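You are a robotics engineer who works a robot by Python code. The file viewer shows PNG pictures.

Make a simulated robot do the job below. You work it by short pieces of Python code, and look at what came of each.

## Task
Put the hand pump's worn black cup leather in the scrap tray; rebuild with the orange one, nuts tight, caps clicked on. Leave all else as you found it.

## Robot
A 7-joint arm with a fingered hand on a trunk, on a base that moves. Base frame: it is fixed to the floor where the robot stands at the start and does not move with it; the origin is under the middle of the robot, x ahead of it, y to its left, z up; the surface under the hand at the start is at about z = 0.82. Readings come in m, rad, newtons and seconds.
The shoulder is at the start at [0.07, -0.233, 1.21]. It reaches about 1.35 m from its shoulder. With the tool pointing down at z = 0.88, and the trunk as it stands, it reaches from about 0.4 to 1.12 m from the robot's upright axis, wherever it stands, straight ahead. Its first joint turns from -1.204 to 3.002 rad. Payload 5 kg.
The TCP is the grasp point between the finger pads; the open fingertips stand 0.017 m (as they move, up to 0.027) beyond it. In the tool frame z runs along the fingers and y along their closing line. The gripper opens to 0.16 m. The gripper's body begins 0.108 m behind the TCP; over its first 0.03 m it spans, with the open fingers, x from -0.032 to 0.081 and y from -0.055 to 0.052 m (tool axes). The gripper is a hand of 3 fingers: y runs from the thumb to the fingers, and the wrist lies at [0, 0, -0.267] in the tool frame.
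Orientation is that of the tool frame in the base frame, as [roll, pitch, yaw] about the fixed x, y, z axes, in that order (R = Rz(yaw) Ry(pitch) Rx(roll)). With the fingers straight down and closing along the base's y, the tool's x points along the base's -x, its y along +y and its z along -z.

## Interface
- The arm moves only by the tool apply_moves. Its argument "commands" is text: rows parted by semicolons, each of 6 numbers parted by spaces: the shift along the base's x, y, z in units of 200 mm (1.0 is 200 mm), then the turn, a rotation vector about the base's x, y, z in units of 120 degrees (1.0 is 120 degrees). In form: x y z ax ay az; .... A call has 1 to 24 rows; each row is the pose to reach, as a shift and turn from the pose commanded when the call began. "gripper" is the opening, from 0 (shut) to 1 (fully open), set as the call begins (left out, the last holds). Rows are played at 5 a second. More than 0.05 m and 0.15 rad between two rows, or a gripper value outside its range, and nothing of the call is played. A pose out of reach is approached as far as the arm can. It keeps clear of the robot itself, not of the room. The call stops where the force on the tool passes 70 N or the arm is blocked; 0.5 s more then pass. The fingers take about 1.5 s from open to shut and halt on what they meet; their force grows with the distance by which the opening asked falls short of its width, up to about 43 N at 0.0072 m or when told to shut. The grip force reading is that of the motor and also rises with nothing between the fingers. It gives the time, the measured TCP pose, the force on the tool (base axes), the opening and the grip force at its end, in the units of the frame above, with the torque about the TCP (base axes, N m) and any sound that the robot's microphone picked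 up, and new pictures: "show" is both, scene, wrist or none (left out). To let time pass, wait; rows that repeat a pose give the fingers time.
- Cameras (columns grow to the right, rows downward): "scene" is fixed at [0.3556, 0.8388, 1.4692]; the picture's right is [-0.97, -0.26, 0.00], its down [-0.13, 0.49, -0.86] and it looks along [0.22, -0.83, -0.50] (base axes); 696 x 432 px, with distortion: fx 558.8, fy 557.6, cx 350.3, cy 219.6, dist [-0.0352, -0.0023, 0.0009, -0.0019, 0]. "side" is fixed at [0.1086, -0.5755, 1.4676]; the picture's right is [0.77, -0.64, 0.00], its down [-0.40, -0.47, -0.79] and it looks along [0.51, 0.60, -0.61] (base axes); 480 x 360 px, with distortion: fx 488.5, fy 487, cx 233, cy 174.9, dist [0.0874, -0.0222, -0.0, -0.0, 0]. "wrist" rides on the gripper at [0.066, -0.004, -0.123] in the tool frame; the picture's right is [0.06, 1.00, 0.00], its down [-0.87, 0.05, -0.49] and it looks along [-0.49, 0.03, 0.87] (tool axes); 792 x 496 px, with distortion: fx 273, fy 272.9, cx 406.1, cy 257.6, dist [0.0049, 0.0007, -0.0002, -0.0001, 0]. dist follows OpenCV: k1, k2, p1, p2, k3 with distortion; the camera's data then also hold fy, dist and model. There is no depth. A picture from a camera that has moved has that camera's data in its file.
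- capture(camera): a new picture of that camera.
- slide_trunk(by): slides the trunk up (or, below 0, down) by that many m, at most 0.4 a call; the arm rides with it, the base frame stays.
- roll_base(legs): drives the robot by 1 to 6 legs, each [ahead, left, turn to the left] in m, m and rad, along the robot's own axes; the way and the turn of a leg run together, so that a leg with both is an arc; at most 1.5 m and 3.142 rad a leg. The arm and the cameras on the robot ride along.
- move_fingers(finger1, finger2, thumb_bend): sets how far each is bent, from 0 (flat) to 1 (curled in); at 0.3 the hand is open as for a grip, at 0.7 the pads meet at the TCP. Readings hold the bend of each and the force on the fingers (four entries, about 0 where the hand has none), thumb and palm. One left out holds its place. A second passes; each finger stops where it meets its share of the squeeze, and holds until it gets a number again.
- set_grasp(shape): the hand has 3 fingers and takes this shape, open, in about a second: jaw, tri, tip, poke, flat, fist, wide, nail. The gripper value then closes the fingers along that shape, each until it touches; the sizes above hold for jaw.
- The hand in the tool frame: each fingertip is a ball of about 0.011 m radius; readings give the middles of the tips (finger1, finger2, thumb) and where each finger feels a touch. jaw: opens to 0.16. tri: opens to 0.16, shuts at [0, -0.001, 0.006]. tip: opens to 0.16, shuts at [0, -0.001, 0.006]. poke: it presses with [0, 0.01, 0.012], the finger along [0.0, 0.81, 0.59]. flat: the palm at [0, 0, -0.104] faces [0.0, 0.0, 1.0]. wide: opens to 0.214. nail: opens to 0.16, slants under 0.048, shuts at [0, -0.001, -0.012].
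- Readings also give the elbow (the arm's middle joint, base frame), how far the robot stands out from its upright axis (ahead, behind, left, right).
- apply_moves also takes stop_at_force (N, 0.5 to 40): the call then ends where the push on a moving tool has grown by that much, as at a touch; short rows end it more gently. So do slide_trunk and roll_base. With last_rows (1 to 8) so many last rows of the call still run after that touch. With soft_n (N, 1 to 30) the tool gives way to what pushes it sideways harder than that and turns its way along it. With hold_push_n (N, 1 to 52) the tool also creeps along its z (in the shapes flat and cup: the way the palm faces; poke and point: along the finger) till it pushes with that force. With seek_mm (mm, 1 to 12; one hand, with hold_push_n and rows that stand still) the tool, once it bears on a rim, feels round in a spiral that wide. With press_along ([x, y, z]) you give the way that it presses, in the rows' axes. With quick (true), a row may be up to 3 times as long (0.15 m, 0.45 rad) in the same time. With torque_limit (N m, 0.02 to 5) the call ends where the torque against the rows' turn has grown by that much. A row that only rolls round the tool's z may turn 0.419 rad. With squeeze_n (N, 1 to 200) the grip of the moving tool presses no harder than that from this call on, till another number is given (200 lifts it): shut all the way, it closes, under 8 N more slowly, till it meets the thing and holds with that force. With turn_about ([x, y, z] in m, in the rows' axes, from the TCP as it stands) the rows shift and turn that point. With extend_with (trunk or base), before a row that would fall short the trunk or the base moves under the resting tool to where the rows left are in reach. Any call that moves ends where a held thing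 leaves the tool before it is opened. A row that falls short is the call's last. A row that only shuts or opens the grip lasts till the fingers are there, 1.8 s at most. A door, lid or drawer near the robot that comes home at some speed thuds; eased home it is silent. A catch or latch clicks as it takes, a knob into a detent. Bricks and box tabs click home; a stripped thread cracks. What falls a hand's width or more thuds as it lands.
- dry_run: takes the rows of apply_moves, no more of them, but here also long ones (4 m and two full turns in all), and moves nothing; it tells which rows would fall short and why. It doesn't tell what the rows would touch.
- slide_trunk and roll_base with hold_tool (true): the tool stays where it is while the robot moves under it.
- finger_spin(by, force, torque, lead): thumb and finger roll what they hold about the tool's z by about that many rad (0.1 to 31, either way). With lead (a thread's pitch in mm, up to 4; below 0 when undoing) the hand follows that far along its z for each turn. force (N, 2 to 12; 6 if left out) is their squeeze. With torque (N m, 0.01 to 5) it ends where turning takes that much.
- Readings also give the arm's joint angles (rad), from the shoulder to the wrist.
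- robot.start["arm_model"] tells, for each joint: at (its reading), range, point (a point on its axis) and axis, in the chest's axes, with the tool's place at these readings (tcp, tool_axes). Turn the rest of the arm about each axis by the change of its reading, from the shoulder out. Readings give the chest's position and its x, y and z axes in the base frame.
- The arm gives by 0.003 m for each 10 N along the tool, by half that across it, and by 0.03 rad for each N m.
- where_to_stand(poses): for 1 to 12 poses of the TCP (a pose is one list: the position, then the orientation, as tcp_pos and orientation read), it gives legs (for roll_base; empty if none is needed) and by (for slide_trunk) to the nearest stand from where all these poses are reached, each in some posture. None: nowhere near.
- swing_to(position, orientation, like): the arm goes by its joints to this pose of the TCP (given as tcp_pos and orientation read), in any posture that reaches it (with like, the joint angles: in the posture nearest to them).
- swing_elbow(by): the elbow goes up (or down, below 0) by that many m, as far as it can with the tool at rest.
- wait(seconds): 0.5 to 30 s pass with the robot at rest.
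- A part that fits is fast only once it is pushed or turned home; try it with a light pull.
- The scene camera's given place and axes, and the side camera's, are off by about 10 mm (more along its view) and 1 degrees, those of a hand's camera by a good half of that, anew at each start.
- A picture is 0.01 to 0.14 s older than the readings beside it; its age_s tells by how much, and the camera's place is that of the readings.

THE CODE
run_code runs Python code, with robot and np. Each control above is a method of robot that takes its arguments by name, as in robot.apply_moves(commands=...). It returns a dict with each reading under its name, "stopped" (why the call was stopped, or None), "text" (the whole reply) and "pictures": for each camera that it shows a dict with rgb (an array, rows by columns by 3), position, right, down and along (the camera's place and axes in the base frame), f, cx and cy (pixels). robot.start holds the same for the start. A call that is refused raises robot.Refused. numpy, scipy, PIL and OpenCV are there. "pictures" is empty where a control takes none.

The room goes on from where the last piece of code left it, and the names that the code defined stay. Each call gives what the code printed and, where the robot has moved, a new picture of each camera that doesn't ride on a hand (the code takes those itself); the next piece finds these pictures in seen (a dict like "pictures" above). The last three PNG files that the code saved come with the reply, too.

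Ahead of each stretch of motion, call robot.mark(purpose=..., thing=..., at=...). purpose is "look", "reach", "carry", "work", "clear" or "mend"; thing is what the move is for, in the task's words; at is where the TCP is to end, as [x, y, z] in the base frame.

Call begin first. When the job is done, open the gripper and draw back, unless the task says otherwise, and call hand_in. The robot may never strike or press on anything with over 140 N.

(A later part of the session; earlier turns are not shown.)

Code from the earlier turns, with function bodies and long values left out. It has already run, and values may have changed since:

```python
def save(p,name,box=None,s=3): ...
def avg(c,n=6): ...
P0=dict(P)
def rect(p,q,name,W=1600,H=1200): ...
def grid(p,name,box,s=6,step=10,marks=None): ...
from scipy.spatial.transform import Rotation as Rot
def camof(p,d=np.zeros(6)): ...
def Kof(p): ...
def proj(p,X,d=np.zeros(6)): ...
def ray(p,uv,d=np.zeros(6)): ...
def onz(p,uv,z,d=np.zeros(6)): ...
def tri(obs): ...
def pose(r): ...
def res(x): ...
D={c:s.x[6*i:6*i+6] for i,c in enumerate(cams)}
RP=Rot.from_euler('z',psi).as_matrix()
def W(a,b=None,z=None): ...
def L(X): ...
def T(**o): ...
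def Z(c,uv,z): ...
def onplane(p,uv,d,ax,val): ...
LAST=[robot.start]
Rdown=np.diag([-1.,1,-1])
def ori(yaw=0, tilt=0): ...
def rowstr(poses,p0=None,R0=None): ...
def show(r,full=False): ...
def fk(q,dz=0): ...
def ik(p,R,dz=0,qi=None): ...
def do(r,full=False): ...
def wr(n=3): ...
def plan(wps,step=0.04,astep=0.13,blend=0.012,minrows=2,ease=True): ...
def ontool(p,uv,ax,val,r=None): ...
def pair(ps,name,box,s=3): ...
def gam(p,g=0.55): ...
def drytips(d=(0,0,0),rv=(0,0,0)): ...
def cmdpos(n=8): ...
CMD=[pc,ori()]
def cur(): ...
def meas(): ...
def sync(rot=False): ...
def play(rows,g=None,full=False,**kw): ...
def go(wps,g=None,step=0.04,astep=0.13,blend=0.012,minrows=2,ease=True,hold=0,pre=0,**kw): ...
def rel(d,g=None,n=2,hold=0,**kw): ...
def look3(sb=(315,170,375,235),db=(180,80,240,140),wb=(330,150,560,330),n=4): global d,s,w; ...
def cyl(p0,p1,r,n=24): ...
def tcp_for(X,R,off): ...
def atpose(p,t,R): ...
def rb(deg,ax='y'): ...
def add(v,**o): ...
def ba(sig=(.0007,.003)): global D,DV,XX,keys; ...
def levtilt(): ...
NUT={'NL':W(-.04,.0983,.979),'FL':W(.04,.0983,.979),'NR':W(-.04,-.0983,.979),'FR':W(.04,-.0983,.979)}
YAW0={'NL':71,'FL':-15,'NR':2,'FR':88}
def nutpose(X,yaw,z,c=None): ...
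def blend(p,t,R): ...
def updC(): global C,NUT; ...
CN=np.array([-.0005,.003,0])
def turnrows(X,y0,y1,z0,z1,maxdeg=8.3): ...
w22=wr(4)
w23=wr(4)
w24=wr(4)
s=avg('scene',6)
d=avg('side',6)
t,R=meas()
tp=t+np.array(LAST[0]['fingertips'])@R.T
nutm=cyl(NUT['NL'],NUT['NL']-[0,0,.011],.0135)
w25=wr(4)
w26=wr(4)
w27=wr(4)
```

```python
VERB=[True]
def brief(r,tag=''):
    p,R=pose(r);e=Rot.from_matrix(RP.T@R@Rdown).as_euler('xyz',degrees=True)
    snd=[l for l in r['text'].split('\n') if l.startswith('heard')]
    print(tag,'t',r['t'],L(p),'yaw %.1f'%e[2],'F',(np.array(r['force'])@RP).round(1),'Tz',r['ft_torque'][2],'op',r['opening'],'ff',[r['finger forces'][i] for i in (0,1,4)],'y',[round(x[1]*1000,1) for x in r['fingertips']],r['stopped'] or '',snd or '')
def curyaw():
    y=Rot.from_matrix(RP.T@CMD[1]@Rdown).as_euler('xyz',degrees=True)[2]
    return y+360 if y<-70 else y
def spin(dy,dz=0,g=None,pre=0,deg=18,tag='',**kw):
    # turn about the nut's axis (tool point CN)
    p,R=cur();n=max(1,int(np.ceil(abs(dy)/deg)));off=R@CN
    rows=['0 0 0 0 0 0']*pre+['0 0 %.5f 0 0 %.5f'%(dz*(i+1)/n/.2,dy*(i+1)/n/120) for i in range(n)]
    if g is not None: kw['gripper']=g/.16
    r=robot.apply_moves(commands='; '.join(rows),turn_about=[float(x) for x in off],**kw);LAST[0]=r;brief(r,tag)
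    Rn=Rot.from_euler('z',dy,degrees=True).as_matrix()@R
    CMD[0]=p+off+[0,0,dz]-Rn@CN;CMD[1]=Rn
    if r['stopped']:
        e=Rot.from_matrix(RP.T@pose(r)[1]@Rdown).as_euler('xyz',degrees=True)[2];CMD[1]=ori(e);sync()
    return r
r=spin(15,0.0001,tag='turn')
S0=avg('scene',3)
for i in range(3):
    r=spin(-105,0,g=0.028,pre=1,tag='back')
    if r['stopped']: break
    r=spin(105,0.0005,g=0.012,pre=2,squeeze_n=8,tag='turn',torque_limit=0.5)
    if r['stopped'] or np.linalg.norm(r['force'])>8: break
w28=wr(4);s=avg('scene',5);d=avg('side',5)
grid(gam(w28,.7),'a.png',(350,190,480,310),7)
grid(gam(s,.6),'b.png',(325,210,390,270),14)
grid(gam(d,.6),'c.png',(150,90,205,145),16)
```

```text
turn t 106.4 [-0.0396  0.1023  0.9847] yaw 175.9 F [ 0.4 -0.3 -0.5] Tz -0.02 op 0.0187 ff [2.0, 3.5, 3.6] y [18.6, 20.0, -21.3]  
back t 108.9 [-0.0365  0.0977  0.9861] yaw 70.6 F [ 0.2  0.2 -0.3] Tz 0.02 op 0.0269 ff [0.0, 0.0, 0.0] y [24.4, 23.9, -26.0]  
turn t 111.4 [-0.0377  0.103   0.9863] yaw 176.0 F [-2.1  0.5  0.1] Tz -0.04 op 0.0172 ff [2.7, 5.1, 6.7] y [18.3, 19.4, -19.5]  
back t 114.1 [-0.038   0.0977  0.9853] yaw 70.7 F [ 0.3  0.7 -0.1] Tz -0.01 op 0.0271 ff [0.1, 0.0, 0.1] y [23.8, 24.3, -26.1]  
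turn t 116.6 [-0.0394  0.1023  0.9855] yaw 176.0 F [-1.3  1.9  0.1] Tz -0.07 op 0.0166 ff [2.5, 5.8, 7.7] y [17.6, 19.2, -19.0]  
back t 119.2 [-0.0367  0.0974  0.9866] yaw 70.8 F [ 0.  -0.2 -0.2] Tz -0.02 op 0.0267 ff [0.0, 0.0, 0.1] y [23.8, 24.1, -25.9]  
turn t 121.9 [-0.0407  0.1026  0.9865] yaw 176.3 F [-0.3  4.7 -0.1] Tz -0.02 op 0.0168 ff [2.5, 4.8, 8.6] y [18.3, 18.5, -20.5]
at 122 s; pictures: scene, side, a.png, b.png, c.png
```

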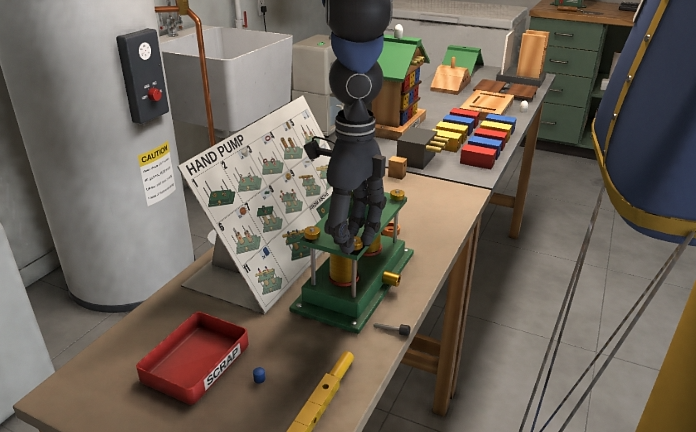

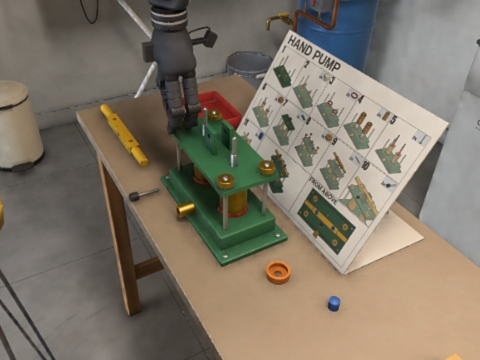

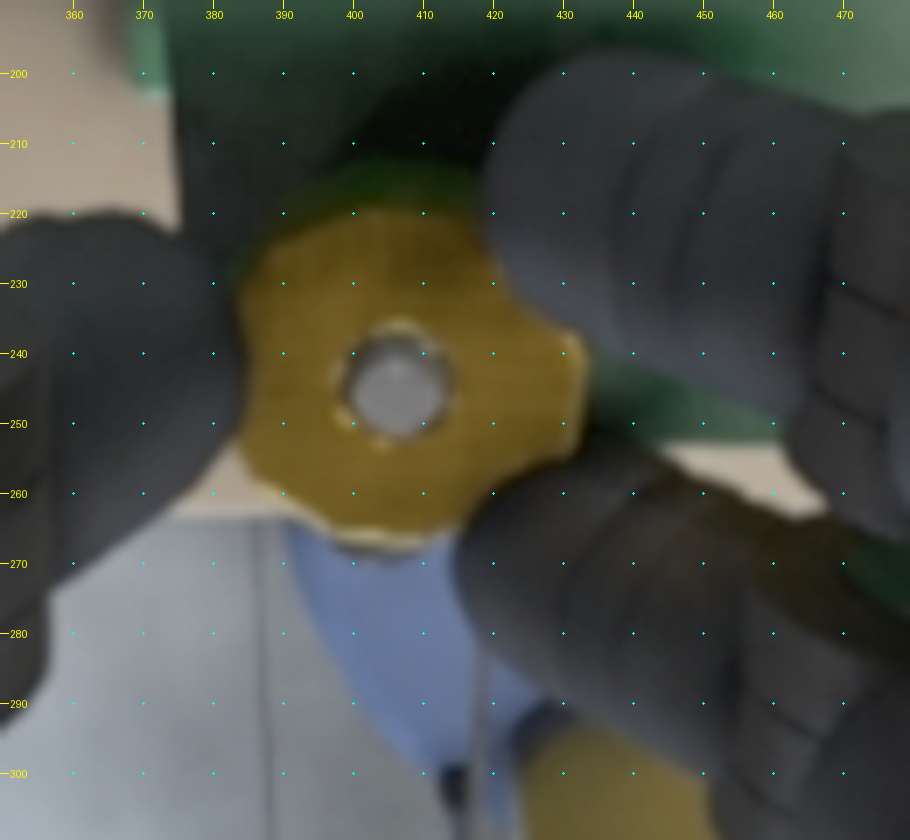

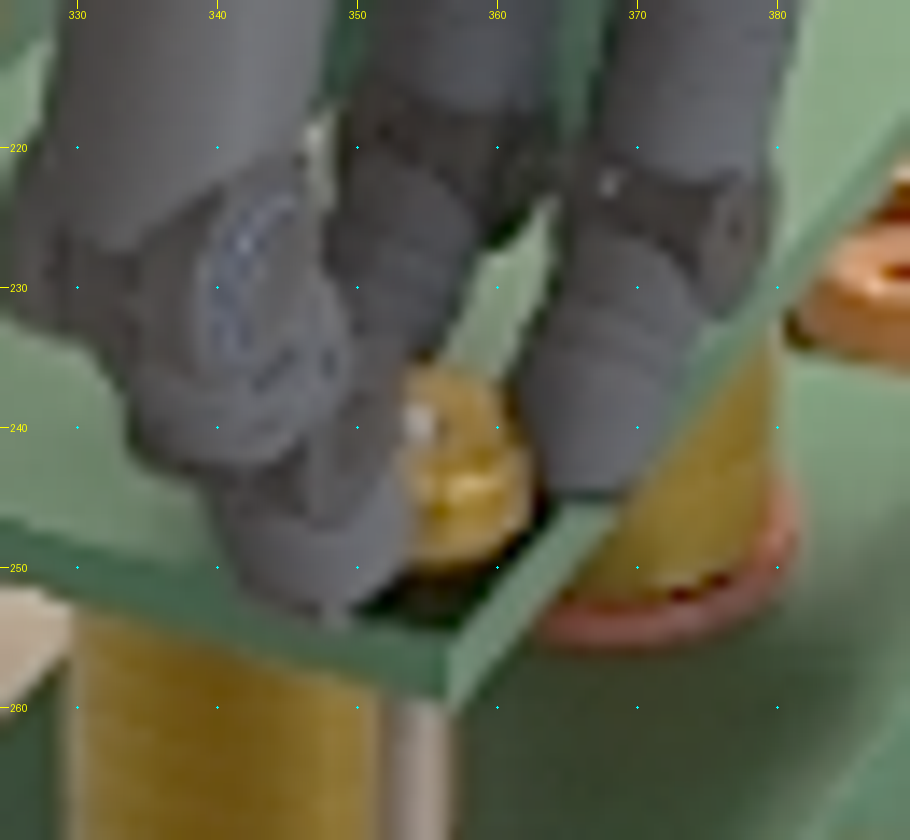

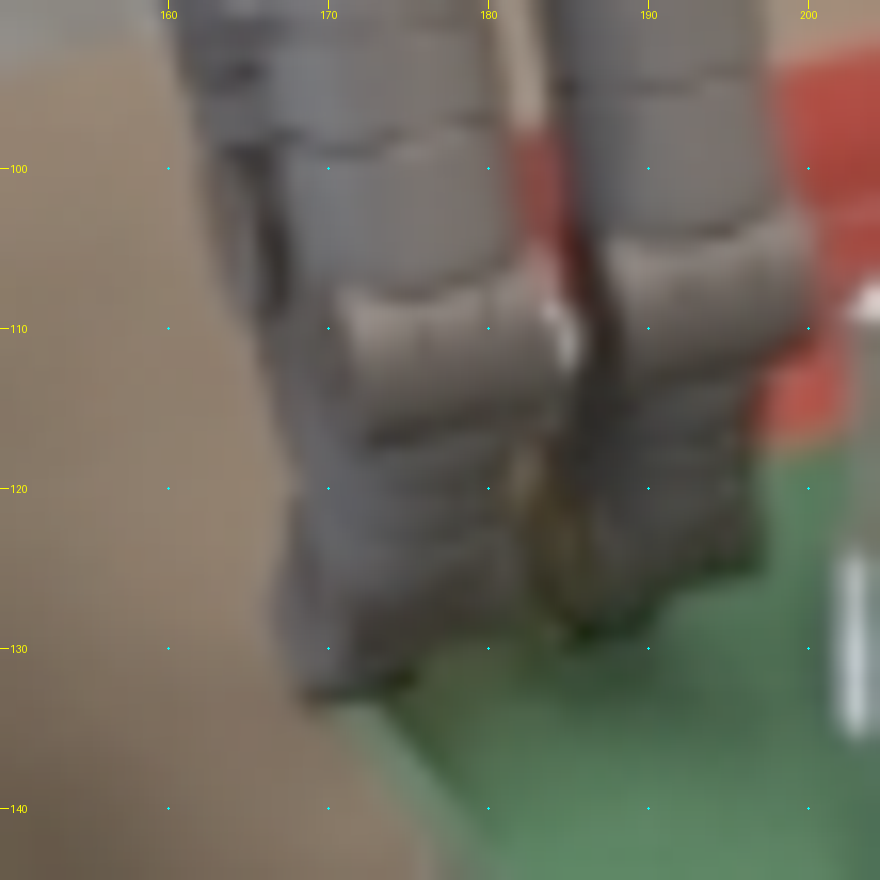

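```python
def strokes(n,up=0.0018,net=0.0002,A=105,need=2):
    free=0
    for i in range(n):
        r=spin(-A,-(up-net),g=0.028,pre=1,deg=21,tag='back')
        if r['stopped'] or np.linalg.norm(r['force'])>6: return r
        r=spin(A,up,g=0.012,pre=2,deg=21,squeeze_n=8,tag='turn')
        if r['stopped'] or np.linalg.norm(r['force'])>9: return r
        if r['force'][2]>-0.9: return r
    return r
r=spin(0,.0015,tag='pull')
if r['force'][2]<-1: r=strokes(4)
w28=wr(4);s=avg('scene',5)
grid(gam(w28,.7),'a.png',(350,190,480,310),7)
grid(gam(s,.6),'b.png',(325,210,390,270),14)
```

```text
pull t 122.4 [-0.0405  0.1028  0.9865] yaw 176.3 F [-2.1  1.2 -0.3] Tz -0.02 op 0.0168 ff [2.7, 5.6, 7.2] y [18.3, 18.5, -20.5]
at 122 s; pictures: scene, side, a.png, b.png
```

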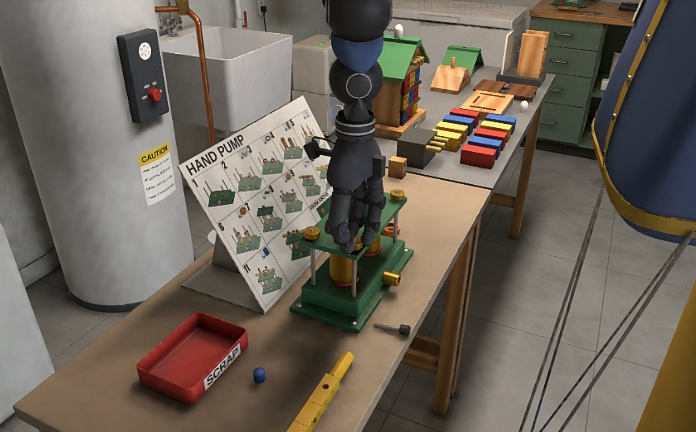

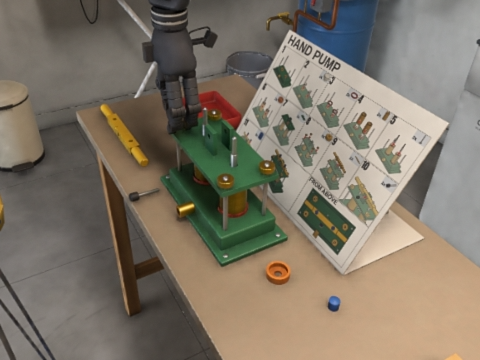

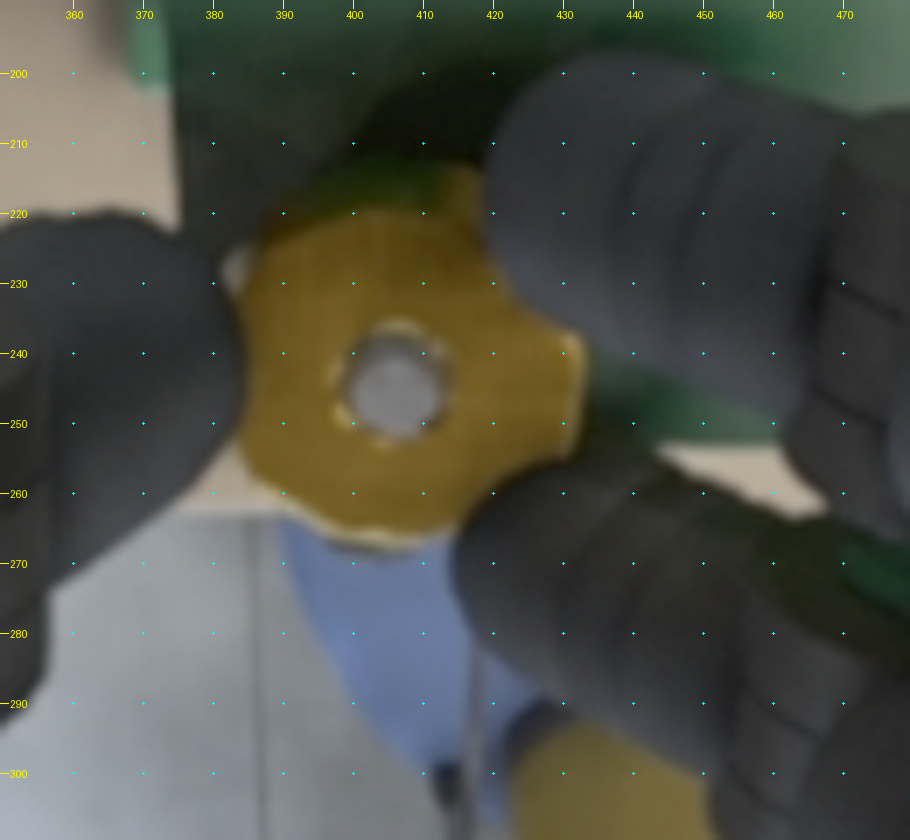

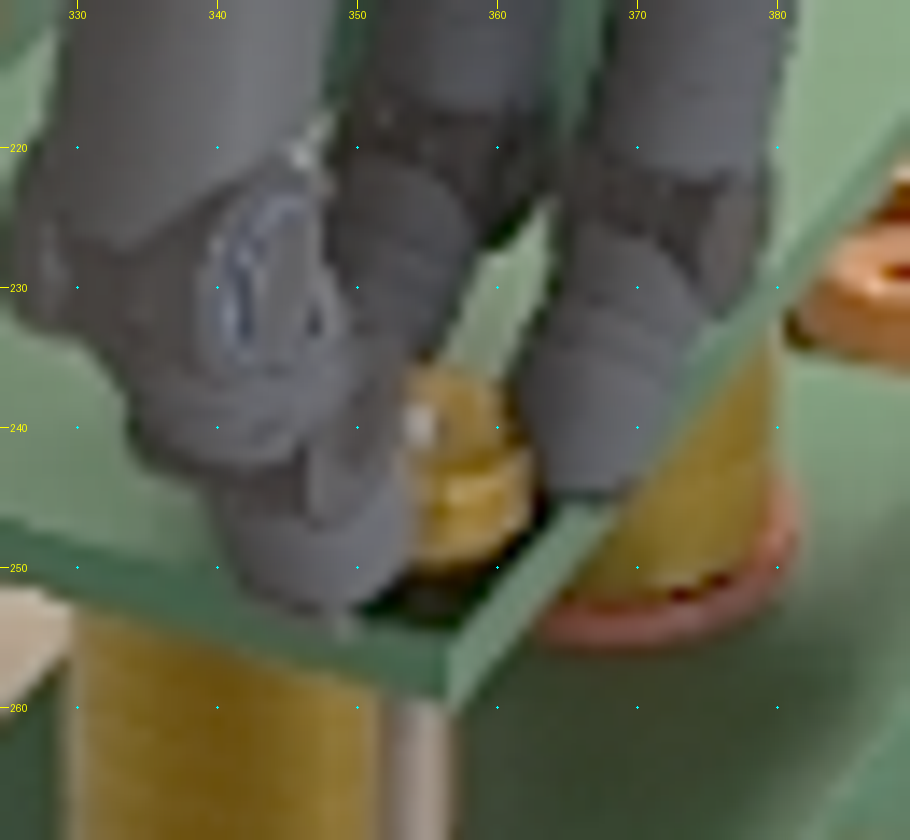

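```python
print(L(CMD[0]))
r=rel([0,0,.003],n=2,hold=2)
w29=wr(4);s=avg('scene',5)
pair([gam(w28,.7),gam(w29,.7)],'a.png',(350,190,480,310),6)
grid(gam(s,.6),'b.png',(325,210,390,270),14)
```

```text
[-0.0393  0.1018  0.9889]
t 123.3 L [-0.0408  0.102   0.9926] rpy [ -0.55  -0.06 176.02] F [-0.9  1.4  3. ] Tq [-0.03  0.03  0.02] open 0.0154 ff 5.2 stop None
    mean force: [-0.31, 1.72, 1.23]
    finger forces: [1.1, 1.9, 0.0, 0.1, 3.9, 0.0]
    fingertips: [[0.0146, 0.0173, 0.0047], [-0.015, 0.0166, 0.0065], [-0.0008, -0.0159, 0.0026]]
    touch: [[0.0096, 0.0118, 0.0107], [-0.0116, 0.0114, 0.0113], [0.0003, -0.0099, 0.0107]]
    joints allow a turn about the tool's z of: [4.014, -2.094]
at 123 s; pictures: scene, side, a.png, b.png
```

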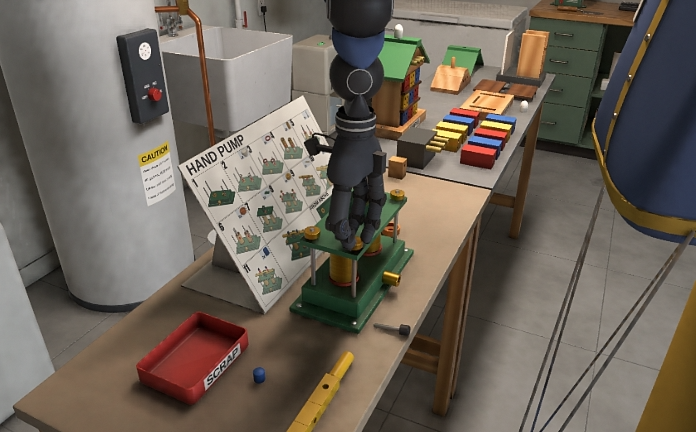

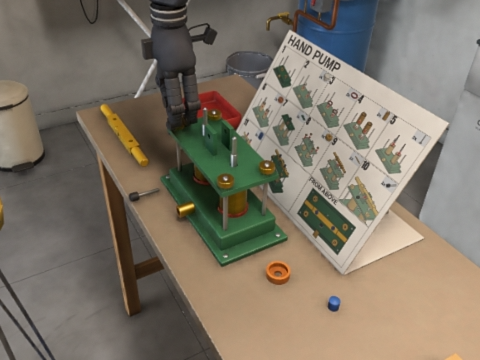

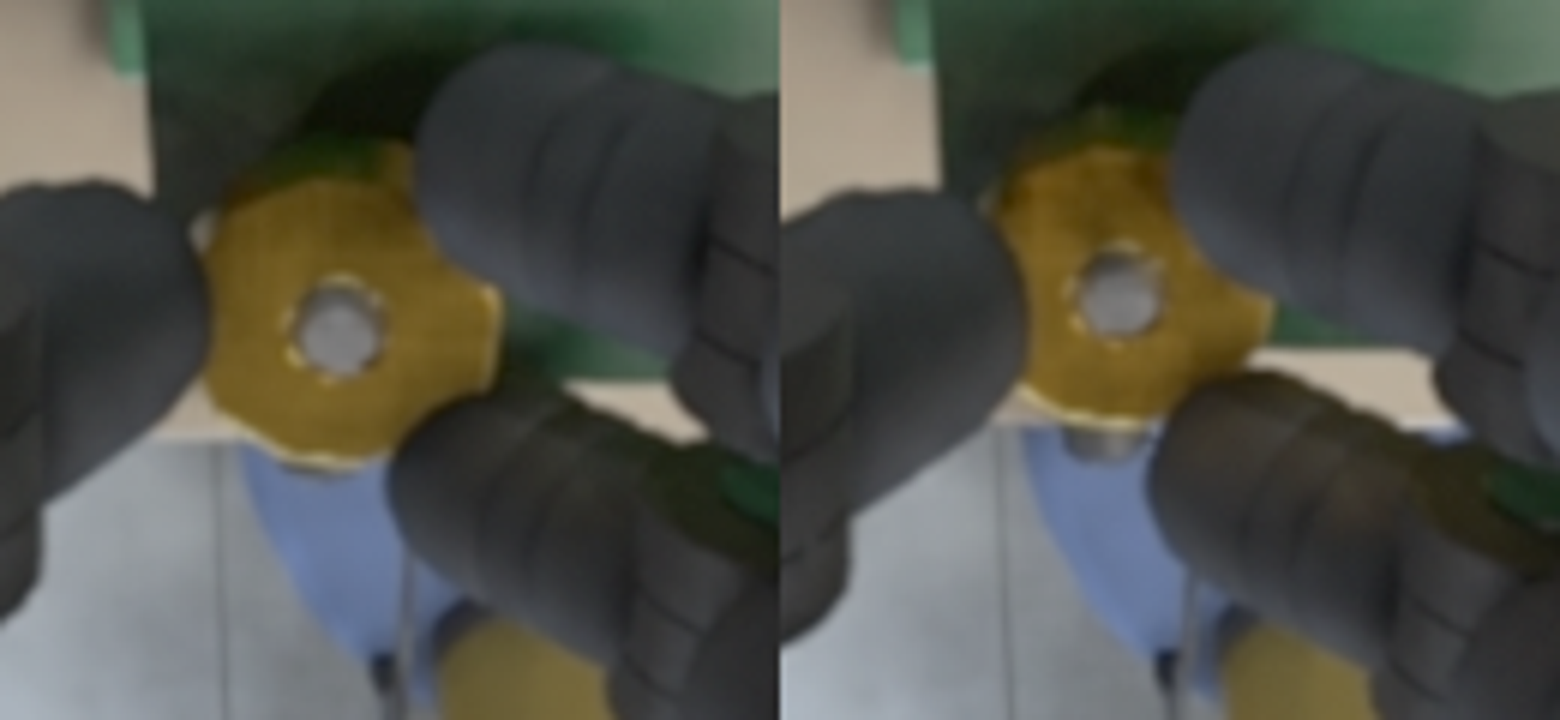

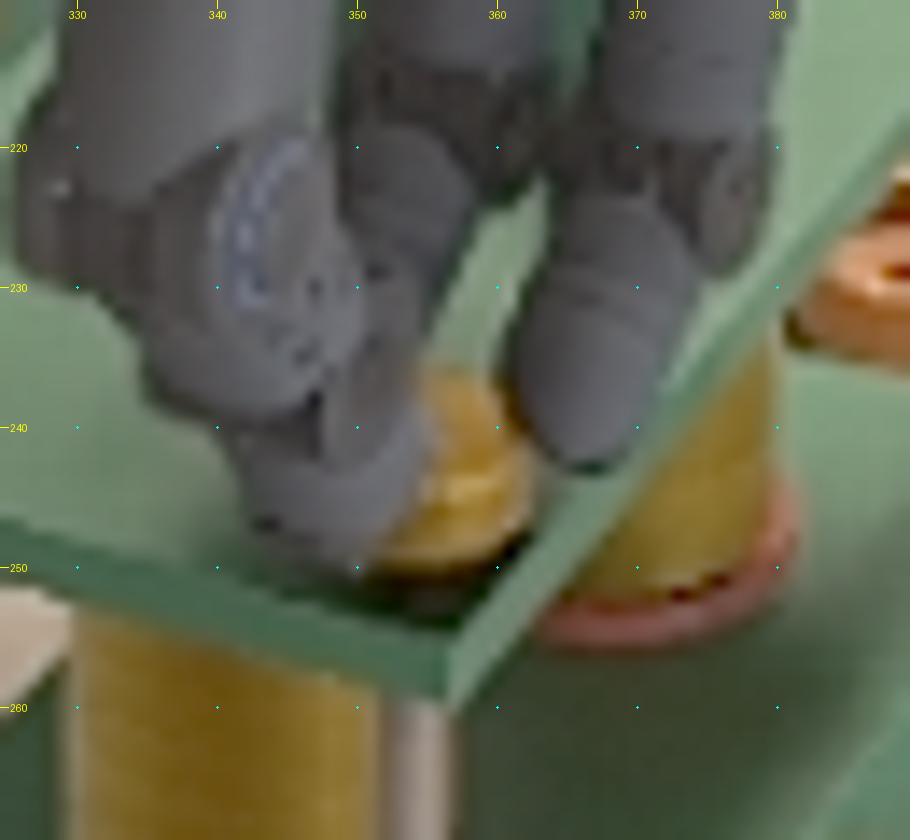

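```python
HS=[]
for i in range(4):
    r=spin(-105,.9858-CMD[0][2] if i==0 else 0,g=0.028,pre=1 if i else 2,deg=21,tag='back')
    HS.append((avg('scene',3),wr(2)))
    if r['stopped'] or np.linalg.norm(r['force'])>6: break
    r=spin(105,0.0002,g=0.012,pre=2,deg=21,squeeze_n=8,tag='turn')
    if r['stopped'] or np.linalg.norm(r['force'])>9: break
w28=wr(4);s=avg('scene',5)
pair([gam(P0['scene'],.6)]+[gam(h[0],.6) for h in HS]+[gam(s,.6)],'b.png',(341,225,367,260),10)
pair([gam(h[1],.6) for h in HS]+[gam(w28,.6)],'a.png',(375,205,445,280),4.5)
```

```text
back t 125.8 [-0.0354  0.0976  0.9836] yaw 70.7 F [-0.7 -0.3 -0.2] Tz -0.02 op 0.0286 ff [0.0, 0.0, 0.1] y [23.6, 24.3, -25.9]  
turn t 128.3 [-0.0398  0.1026  0.9855] yaw 176.3 F [-0.7  2.9  0.9] Tz -0.02 op 0.0169 ff [1.6, 3.6, 5.8] y [15.8, 17.4, -18.1]  
back t 130.8 [-0.0375  0.0971  0.9852] yaw 70.9 F [ 0.   0.5 -0.3] Tz 0.01 op 0.0291 ff [0.0, 0.0, 0.0] y [24.5, 24.2, -26.0]  
turn t 133.5 [-0.0396  0.1034  0.9856] yaw 176.2 F [-2.7  0.3 -0.7] Tz -0.04 op 0.0184 ff [3.0, 4.2, 4.9] y [18.8, 18.7, -20.2]  
back t 135.9 [-0.0373  0.0979  0.9865] yaw 70.9 F [-0.5 -0.1  0.3] Tz -0.02 op 0.0284 ff [0.0, 0.1, 0.0] y [23.9, 23.0, -24.1]  
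turn t 138.4 [-0.0388  0.1001  0.9857] yaw 176.0 F [-1.8  1.8  0.1] Tz -0.04 op 0.0184 ff [2.5, 5.1, 6.2] y [17.8, 17.2, -19.9]  
back t 140.8 [-0.0367  0.0971  0.9854] yaw 70.9 F [-0.4  0.3  0.5] Tz -0.03 op 0.0286 ff [0.1, 0.0, 0.1] y [24.0, 23.6, -25.8]  
turn t 143.3 [-0.0405  0.1024  0.986 ] yaw 176.0 F [-0.7  2.5  0. ] Tz 0.0 op 0.0181 ff [2.5, 4.5, 6.8] y [19.2, 19.1, -20.1]
at 143 s; pictures: scene, side, b.png, a.png
```

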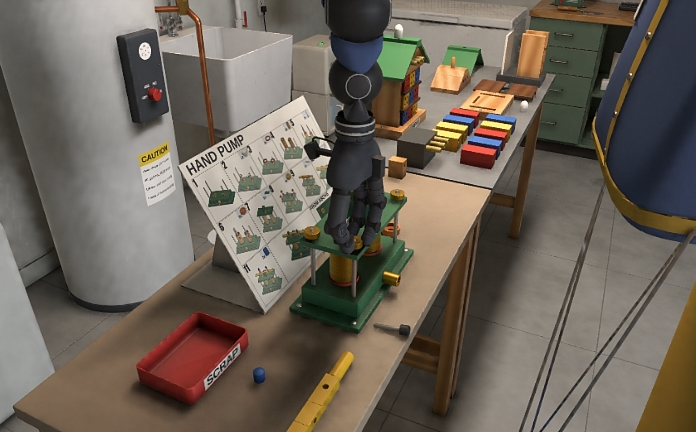

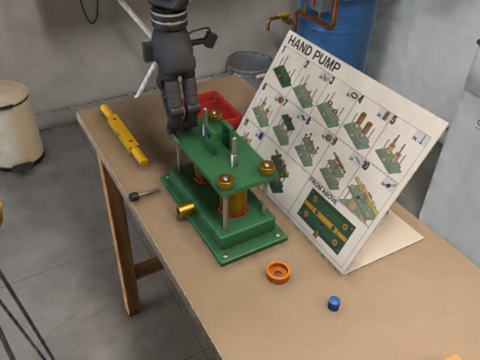

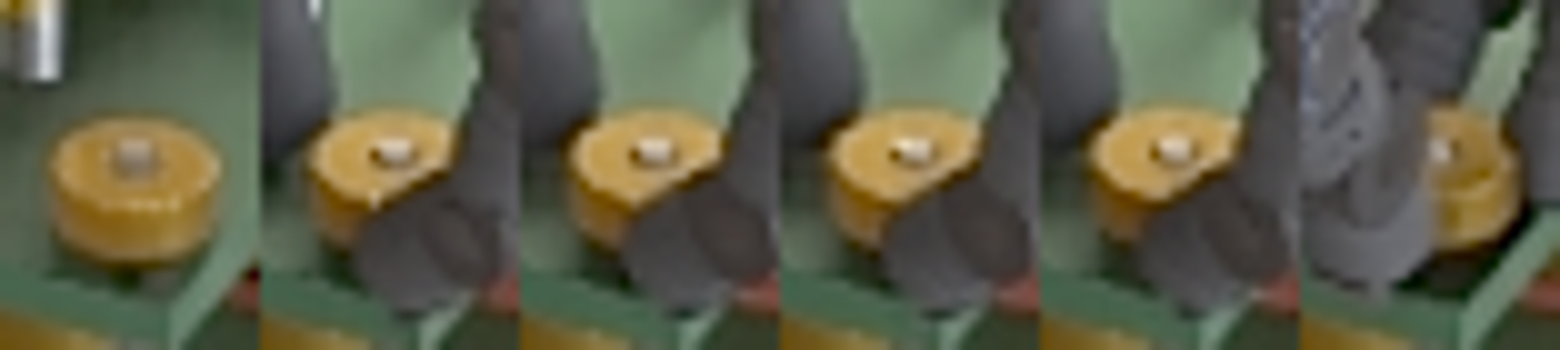

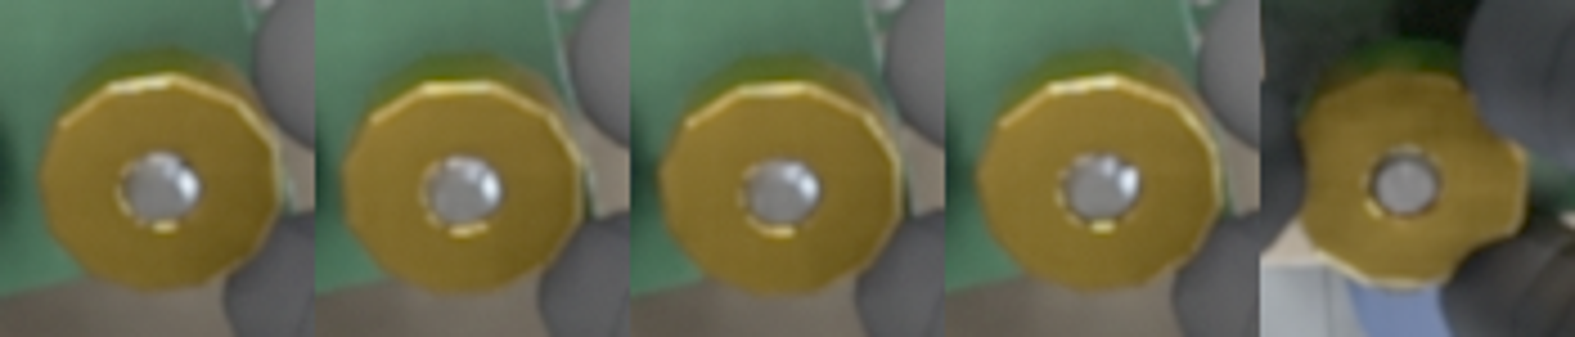

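```python
def tiltx(R,a): return R@Rot.from_euler('x',a,degrees=True).as_matrix()
Rn=tiltx(ori(176),-3);pn=nutpose(NUT['NL']+RP@[0,-.0005,0],176,.9834)[0]
p,R=cur()
r=play([(p,R)]+[(pn,Rn)]*3,g=0.027)
r=play([(pn,Rn)]*3,g=0.012,squeeze_n=6)
w30=wr(3)
r=rel([0,0,.006],n=2,hold=1)
w31=wr(3);s=avg('scene',5)
pair([gam(w30,.7),gam(w31,.7)],'a.png',(350,190,480,310),6)
grid(gam(s,.6),'b.png',(325,210,390,270),14)
```

```text
t 145.0 L [-0.0395  0.1011  0.9844] rpy [  2.15   0.06 175.57] F [ 0.6  0.2 -1.4] Tq [-0.02  0.02 -0.01] open 0.0266 ff 0.1 stop None
    mean force: [-0.07, -0.31, -0.15]
    finger forces: [0.1, 0.0, 0.0, 0.0, 0.0, 0.0]
    fingertips: [[0.0149, 0.0244, 0.006], [-0.0149, 0.0241, 0.0063], [0.0003, -0.0249, 0.0055]]
    joints allow a turn about the tool's z of: [4.014, -2.094]
t 146.1 L [-0.0396  0.1019  0.9838] rpy [  2.15   0.17 175.57] F [-0.3  0.6  0.7] Tq [0.01 0.   0.02] open 0.0157 ff 5.8 stop None
    mean force: [0.2, 0.61, 0.11]
    finger forces: [1.0, 1.8, 0.0, 0.0, 4.1, 0.0]
    fingertips: [[0.0153, 0.0183, 0.0062], [-0.015, 0.0172, 0.0063], [0.0, -0.0175, 0.0038]]
    touch: [[0.0087, 0.0119, 0.0052], [-0.0116, 0.0105, 0.0049], [0.0009, -0.0113, 0.0052]]
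    joints allow a turn about the tool's z of: [4.014, -2.094]
t 146.8 L [-0.0405  0.102   0.988 ] rpy [  2.15   0.17 175.57] F [ 0.5  2.9 -4.5] Tq [ 0.   -0.02  0.05] open 0.0156 ff 5.8 stop None
    finger forces: [2.0, 2.0, 0.1, 0.0, 4.6, 0.0]
    fingertips: [[0.0143, 0.017, 0.0051], [-0.015, 0.0172, 0.0063], [0.0, -0.0175, 0.0038]]
    touch: [[0.0091, 0.0116, 0.0044], [-0.0093, 0.0105, 0.0063], [0.0006, -0.0108, 0.0054]]
    joints allow a turn about the tool's z of: [4.014, -2.094]
at 147 s; pictures: scene, side, a.png, b.png
```

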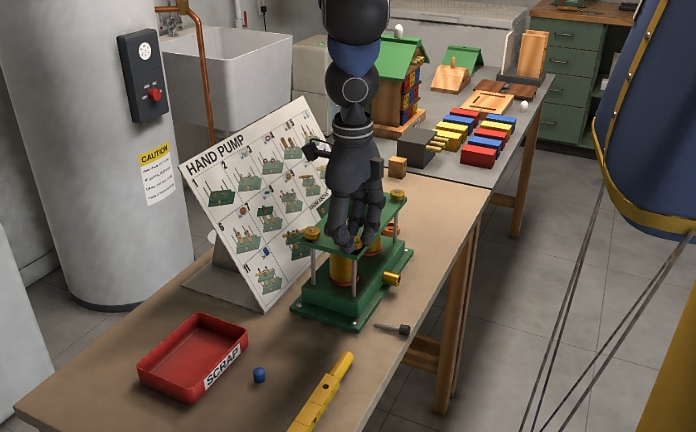

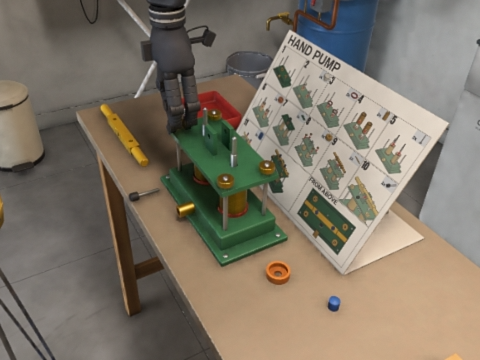

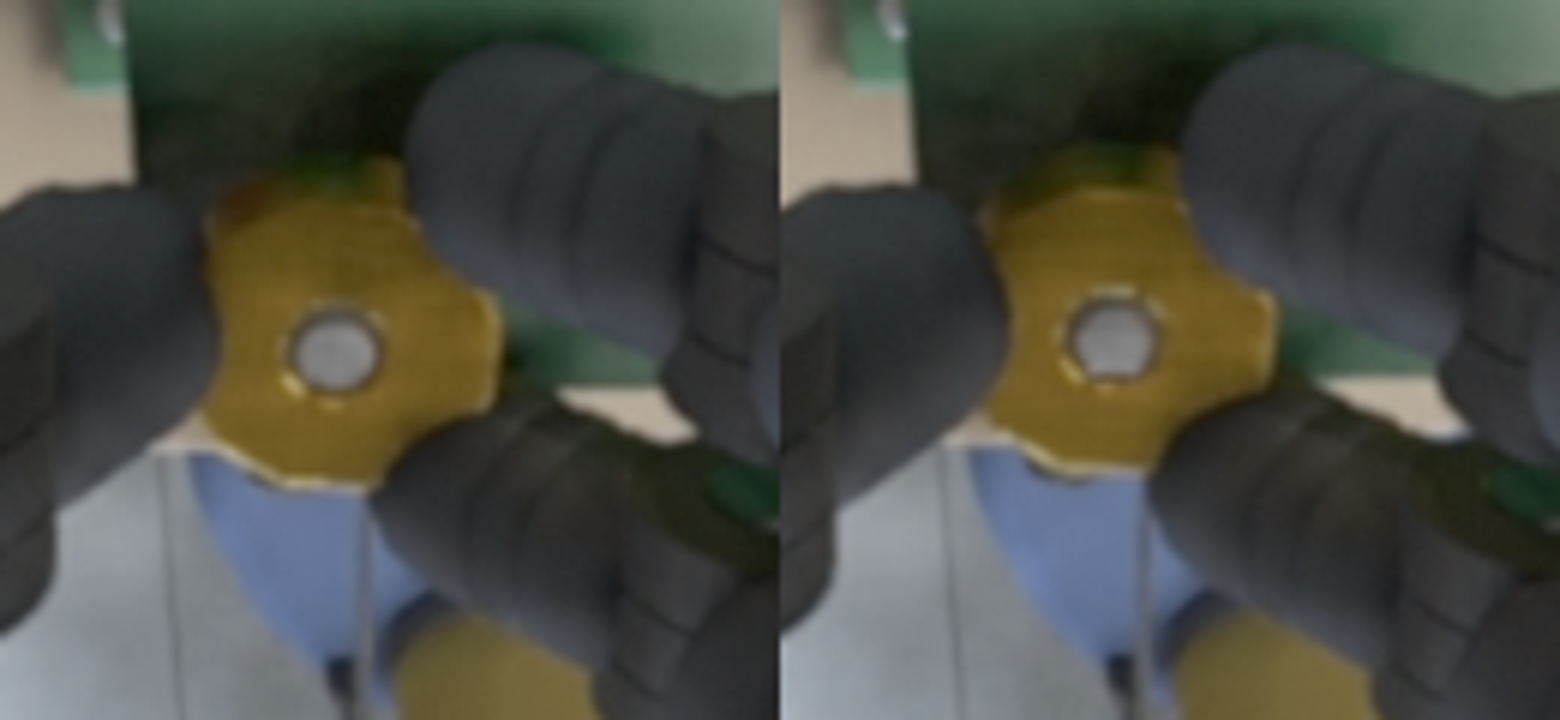

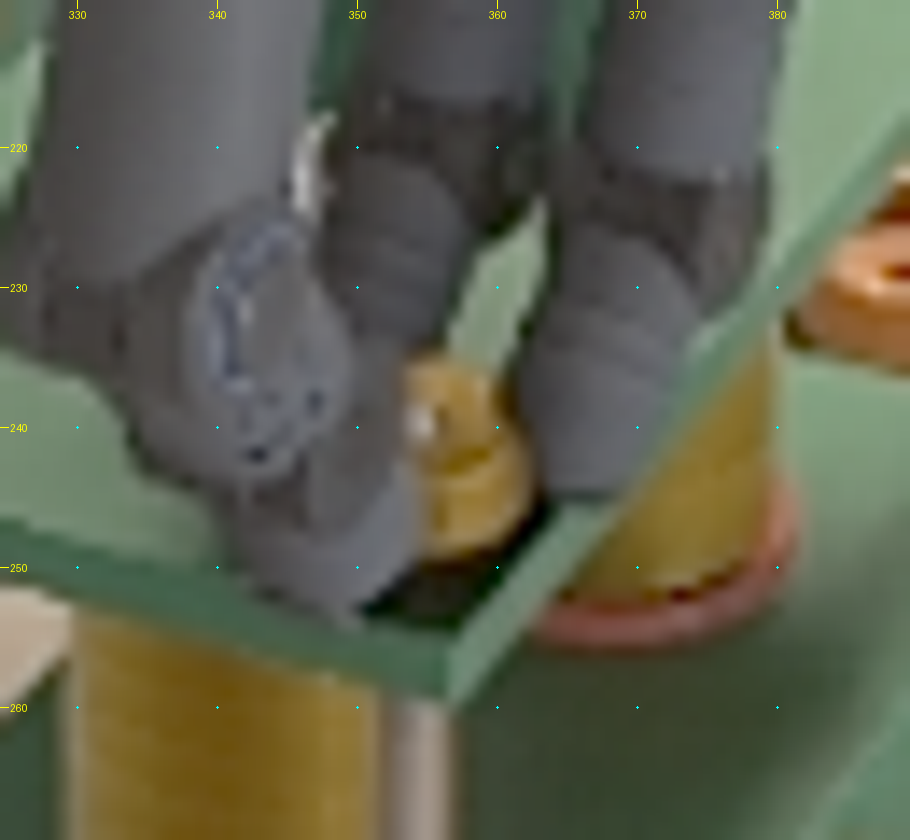

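```python
p,R=cur()
r=play([(p-[0,0,.002],R)]+plan([nutpose(NUT['NL']+RP@[0,-.0005,0],124,.9858)],astep=0.14),g=0.027)
sA=avg('scene',6);wA=wr(3)
r=robot.finger_spin(by=-0.8,force=6,lead=-1.0);do(r,True)
sync();print(L(CMD[0]))
sB=avg('scene',6);wB=wr(3)
pair([gam(wA,.7),gam(wB,.7)],'a.png',(350,190,480,310),6)
pair([gam(P0['scene'],.6),gam(sA,.6),gam(sB,.6)],'b.png',(341,225,367,260),16)
```

```text
t 149.0 L [-0.0377  0.0996  0.9849] rpy [ -0.21   0.06 123.94] F [-0.3  0.3 -0.5] Tq [0.02 0.01 0.02] open 0.0267 ff 0.1 stop None
    finger forces: [0.1, 0.0, 0.0, 0.0, 0.0, 0.0]
    fingertips: [[0.0146, 0.0242, 0.0061], [-0.0155, 0.0247, 0.0053], [0.0005, -0.0248, 0.0052]]
    joints allow a turn about the tool's z of: [3.142, -2.967]
t 155.6 L [-0.0364  0.1015  0.9853] rpy [ -0.21   0.11 169.84] F [ 0.7 -0.6  0.9] Tq [ 0.02 -0.03  0.  ] open 0.0266 ff 0.1 stop None
    t: 155.6
    tcp_pos: [0.5406, 0.0955, 0.9853]
    orientation: [-3.138, -0.002, -0.365]
    force: [0.6, -0.7, 0.9]
    mean force: [0.13, 0.11, 0.36]
    ft_torque: [0.01, -0.03, 0.0]
    opening: 0.0266
    finger_force: 0.1
    shape: tip
    bend: [0.64, 0.63, 0.63]
    finger forces: [0.0, 0.0, 0.0, 0.0, 0.0, 0.0]
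    fingertips: [[0.0147, 0.0234, 0.0063], [-0.015, 0.0235, 0.0074], [-0.0003, -0.0246, 0.0042]]
    joint angles: [1.756, 0.148, -1.976, 2.08, -1.155, -0.028, -0.883]
    elbow: [0.6252, -0.282, 1.5213]
    trunk travel left (down, up): [-0.822, 0.118]
    robot x, y, heading: [-0.0027, 0.0017, -0.003]
    stands out: [0.712, 0.28, 0.28, 0.377]
    chest position: [0.0055, -0.0027, 1.434]
    chest axes: [[1.0, 0.0, -0.0046], [0.0, 1.0, 0.0017], [0.0046, -0.0017, 1.0]]
    fingers rolled: -0.803
    strokes: 1
[-0.0371  0.1007  0.986 ]
at 156 s; pictures: scene, side, a.png, b.png
```

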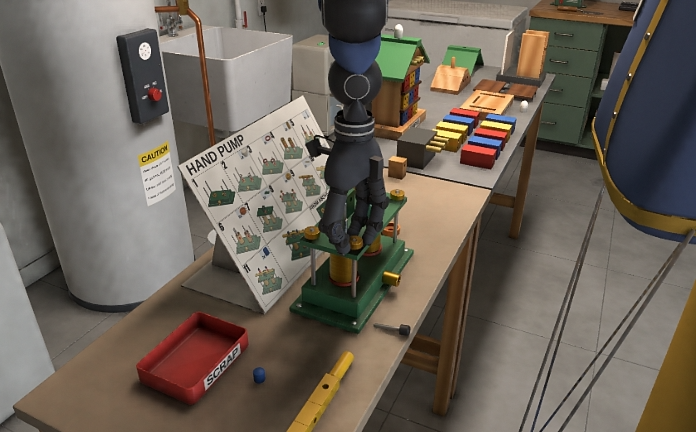

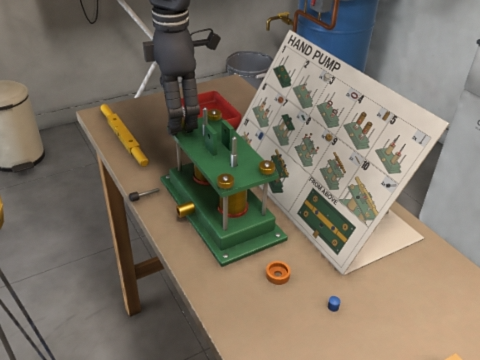

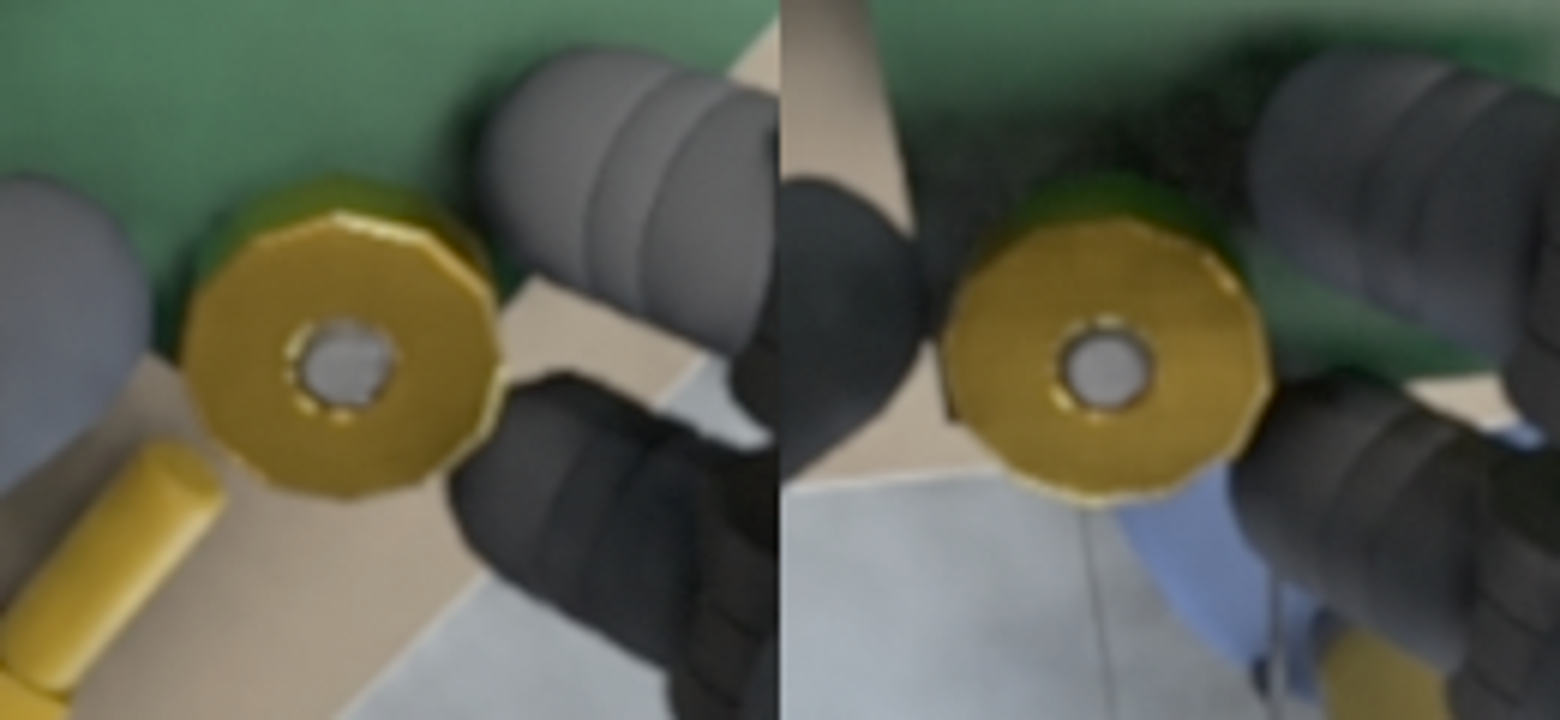

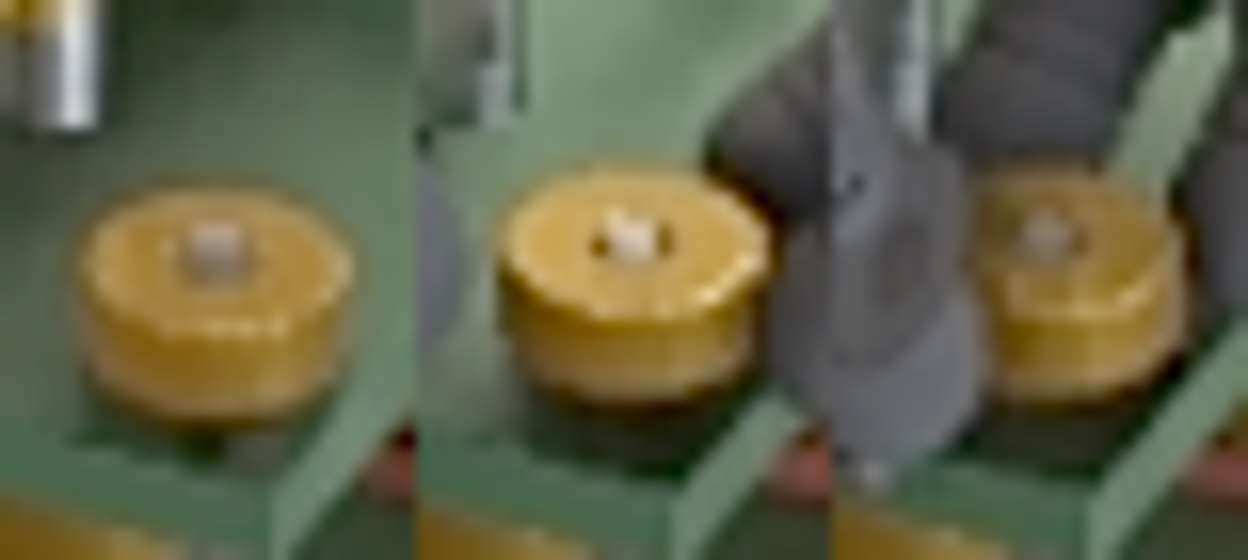

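```python
NUT['NL']=NUT['NL']+RP@[0,-.0003,0]
CN=np.array([-.0005,.0025,0])
def quiet(f,*a,**k):
    import io,contextlib
    b=io.StringIO()
    with contextlib.redirect_stdout(b): r=f(*a,**k)
    return r,b.getvalue()
def stroke_to(name,yaw,z,g=None,pre=0,deg=21,**kw):
    # absolute stroke about the nut's axis
    p,R=cur();y0=curyaw();dy=yaw-y0;n=max(1,int(np.ceil(abs(dy)/deg)));off=R@CN
    pe,Re=nutpose(NUT[name],yaw,z);d=(pe+Re@CN)-(p+off)
    rows=['0 0 0 0 0 0']*pre+['%.5f %.5f %.5f 0 0 %.5f'%(*(d*(i+1)/n/.2),dy*(i+1)/n/120) for i in range(n)]
    if g is not None: kw['gripper']=g/.16
    r=robot.apply_moves(commands='; '.join(rows),turn_about=[float(x) for x in off],**kw);LAST[0]=r
    CMD[0],CMD[1]=pe,Re
    if r['stopped']:
        e=Rot.from_matrix(RP.T@pose(r)[1]@Rdown).as_euler('xyz',degrees=True)[2];CMD[1]=ori(e);sync()
    return r
CMD[1]=ori(124+np.degrees(.803))
ZN=.9858;NT=2.45;HS=[]
def undo(name,nturns,z,rise=.00029,y0=None,A=105,per=3):
    global NT
    y0=YAW0[name] if y0 is None else y0
    for k in range(nturns):
        for i in range(per):
            r=stroke_to(name,y0,z,g=0.029,pre=1)
            if r['stopped'] or np.linalg.norm(r['force'])>6: brief(r,'back!');return z,False
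            if i==0: HS.append(avg('scene',3))
            z+=rise;last=i==per-1
            r=stroke_to(name,y0+A,z+(.0035 if last else 0),g=0.012,pre=2,squeeze_n=8);NT+=A/360
            if last or r['stopped'] or np.linalg.norm(r['force'])>9: brief(r,'%.2f'%NT)
            if r['stopped'] or np.linalg.norm(r['force'])>12: return z,False
        if r['force'][2]>-1.2: return z,True
    return z,False
ZN,free=undo('NL',3,ZN,rise=.0001)
pair([gam(P0['scene'],.6)]+[gam(h,.6) for h in HS]+[gam(avg('scene',4),.6)],'b.png',(341,225,367,260),10)
```

```text
3.32 t 171.3 [-0.0379  0.1018  0.9893] yaw 175.9 F [0.1 3.2 0.4] Tz 0.0 op 0.0188 ff [2.0, 3.3, 6.5] y [15.2, 20.7, -20.1]
at 171 s; pictures: scene, side, b.png
```

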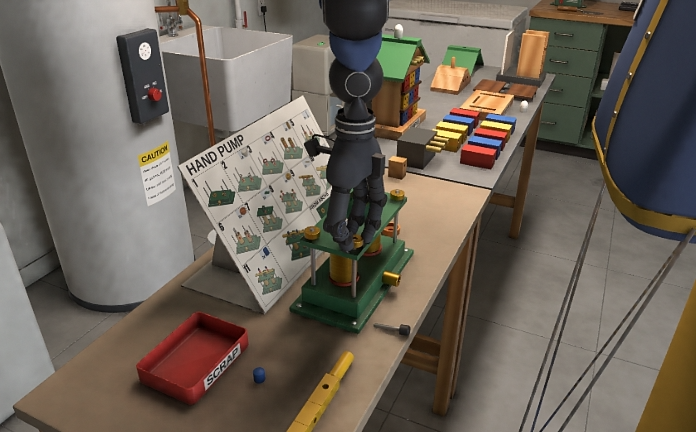

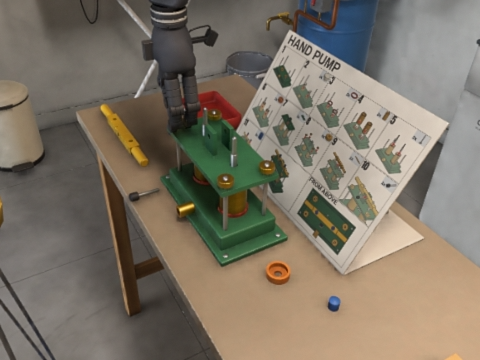

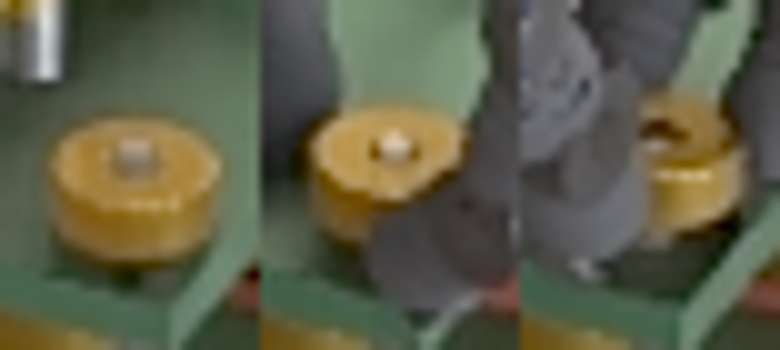

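```python
print(LAST[0]['text'])
s=avg('scene',6);d=avg('side',6);w=wr(5)
grid(gam(w,.6),'a.png',(350,190,480,310),7)
grid(gam(s,.6),'b.png',(330,215,380,265),16)
```

```text
t: 171.3
tcp_pos: [0.5392, 0.0961, 0.9893]
orientation: [-3.137, -0.007, -0.26]
force: [0.7, 3.1, 0.4]
ft_torque: [0.02, 0.0, 0.0]
opening: 0.0188
finger_force: 8.0
shape: tip
bend: [0.67, 0.66, 0.65]
finger forces: [2.0, 3.3, 0.0, 0.0, 6.5, 0.0]
fingertips: [[0.0149, 0.0152, 0.0058], [-0.0142, 0.0207, 0.0058], [0.0009, -0.0201, 0.0047]]
touch: [[0.0083, 0.0108, 0.0049], [-0.0107, 0.0136, 0.0059], [0.0011, -0.0095, 0.0048]]
joint angles: [1.745, 0.15, -1.958, 2.082, -1.176, -0.031, -0.988]
elbow: [0.6263, -0.2841, 1.517]
joints allow a turn about the tool's z of: [4.014, -2.094]
trunk travel left (down, up): [-0.828, 0.112]
robot x, y, heading: [-0.0027, 0.0017, -0.003]
stands out: [0.712, 0.28, 0.28, 0.378]
chest position: [0.0066, -0.0031, 1.4344]
chest axes: [[1.0, -0.0001, -0.0045], [0.0001, 1.0, 0.0015], [0.0045, -0.0015, 1.0]]
at 171 s; pictures: a.png, b.png
```

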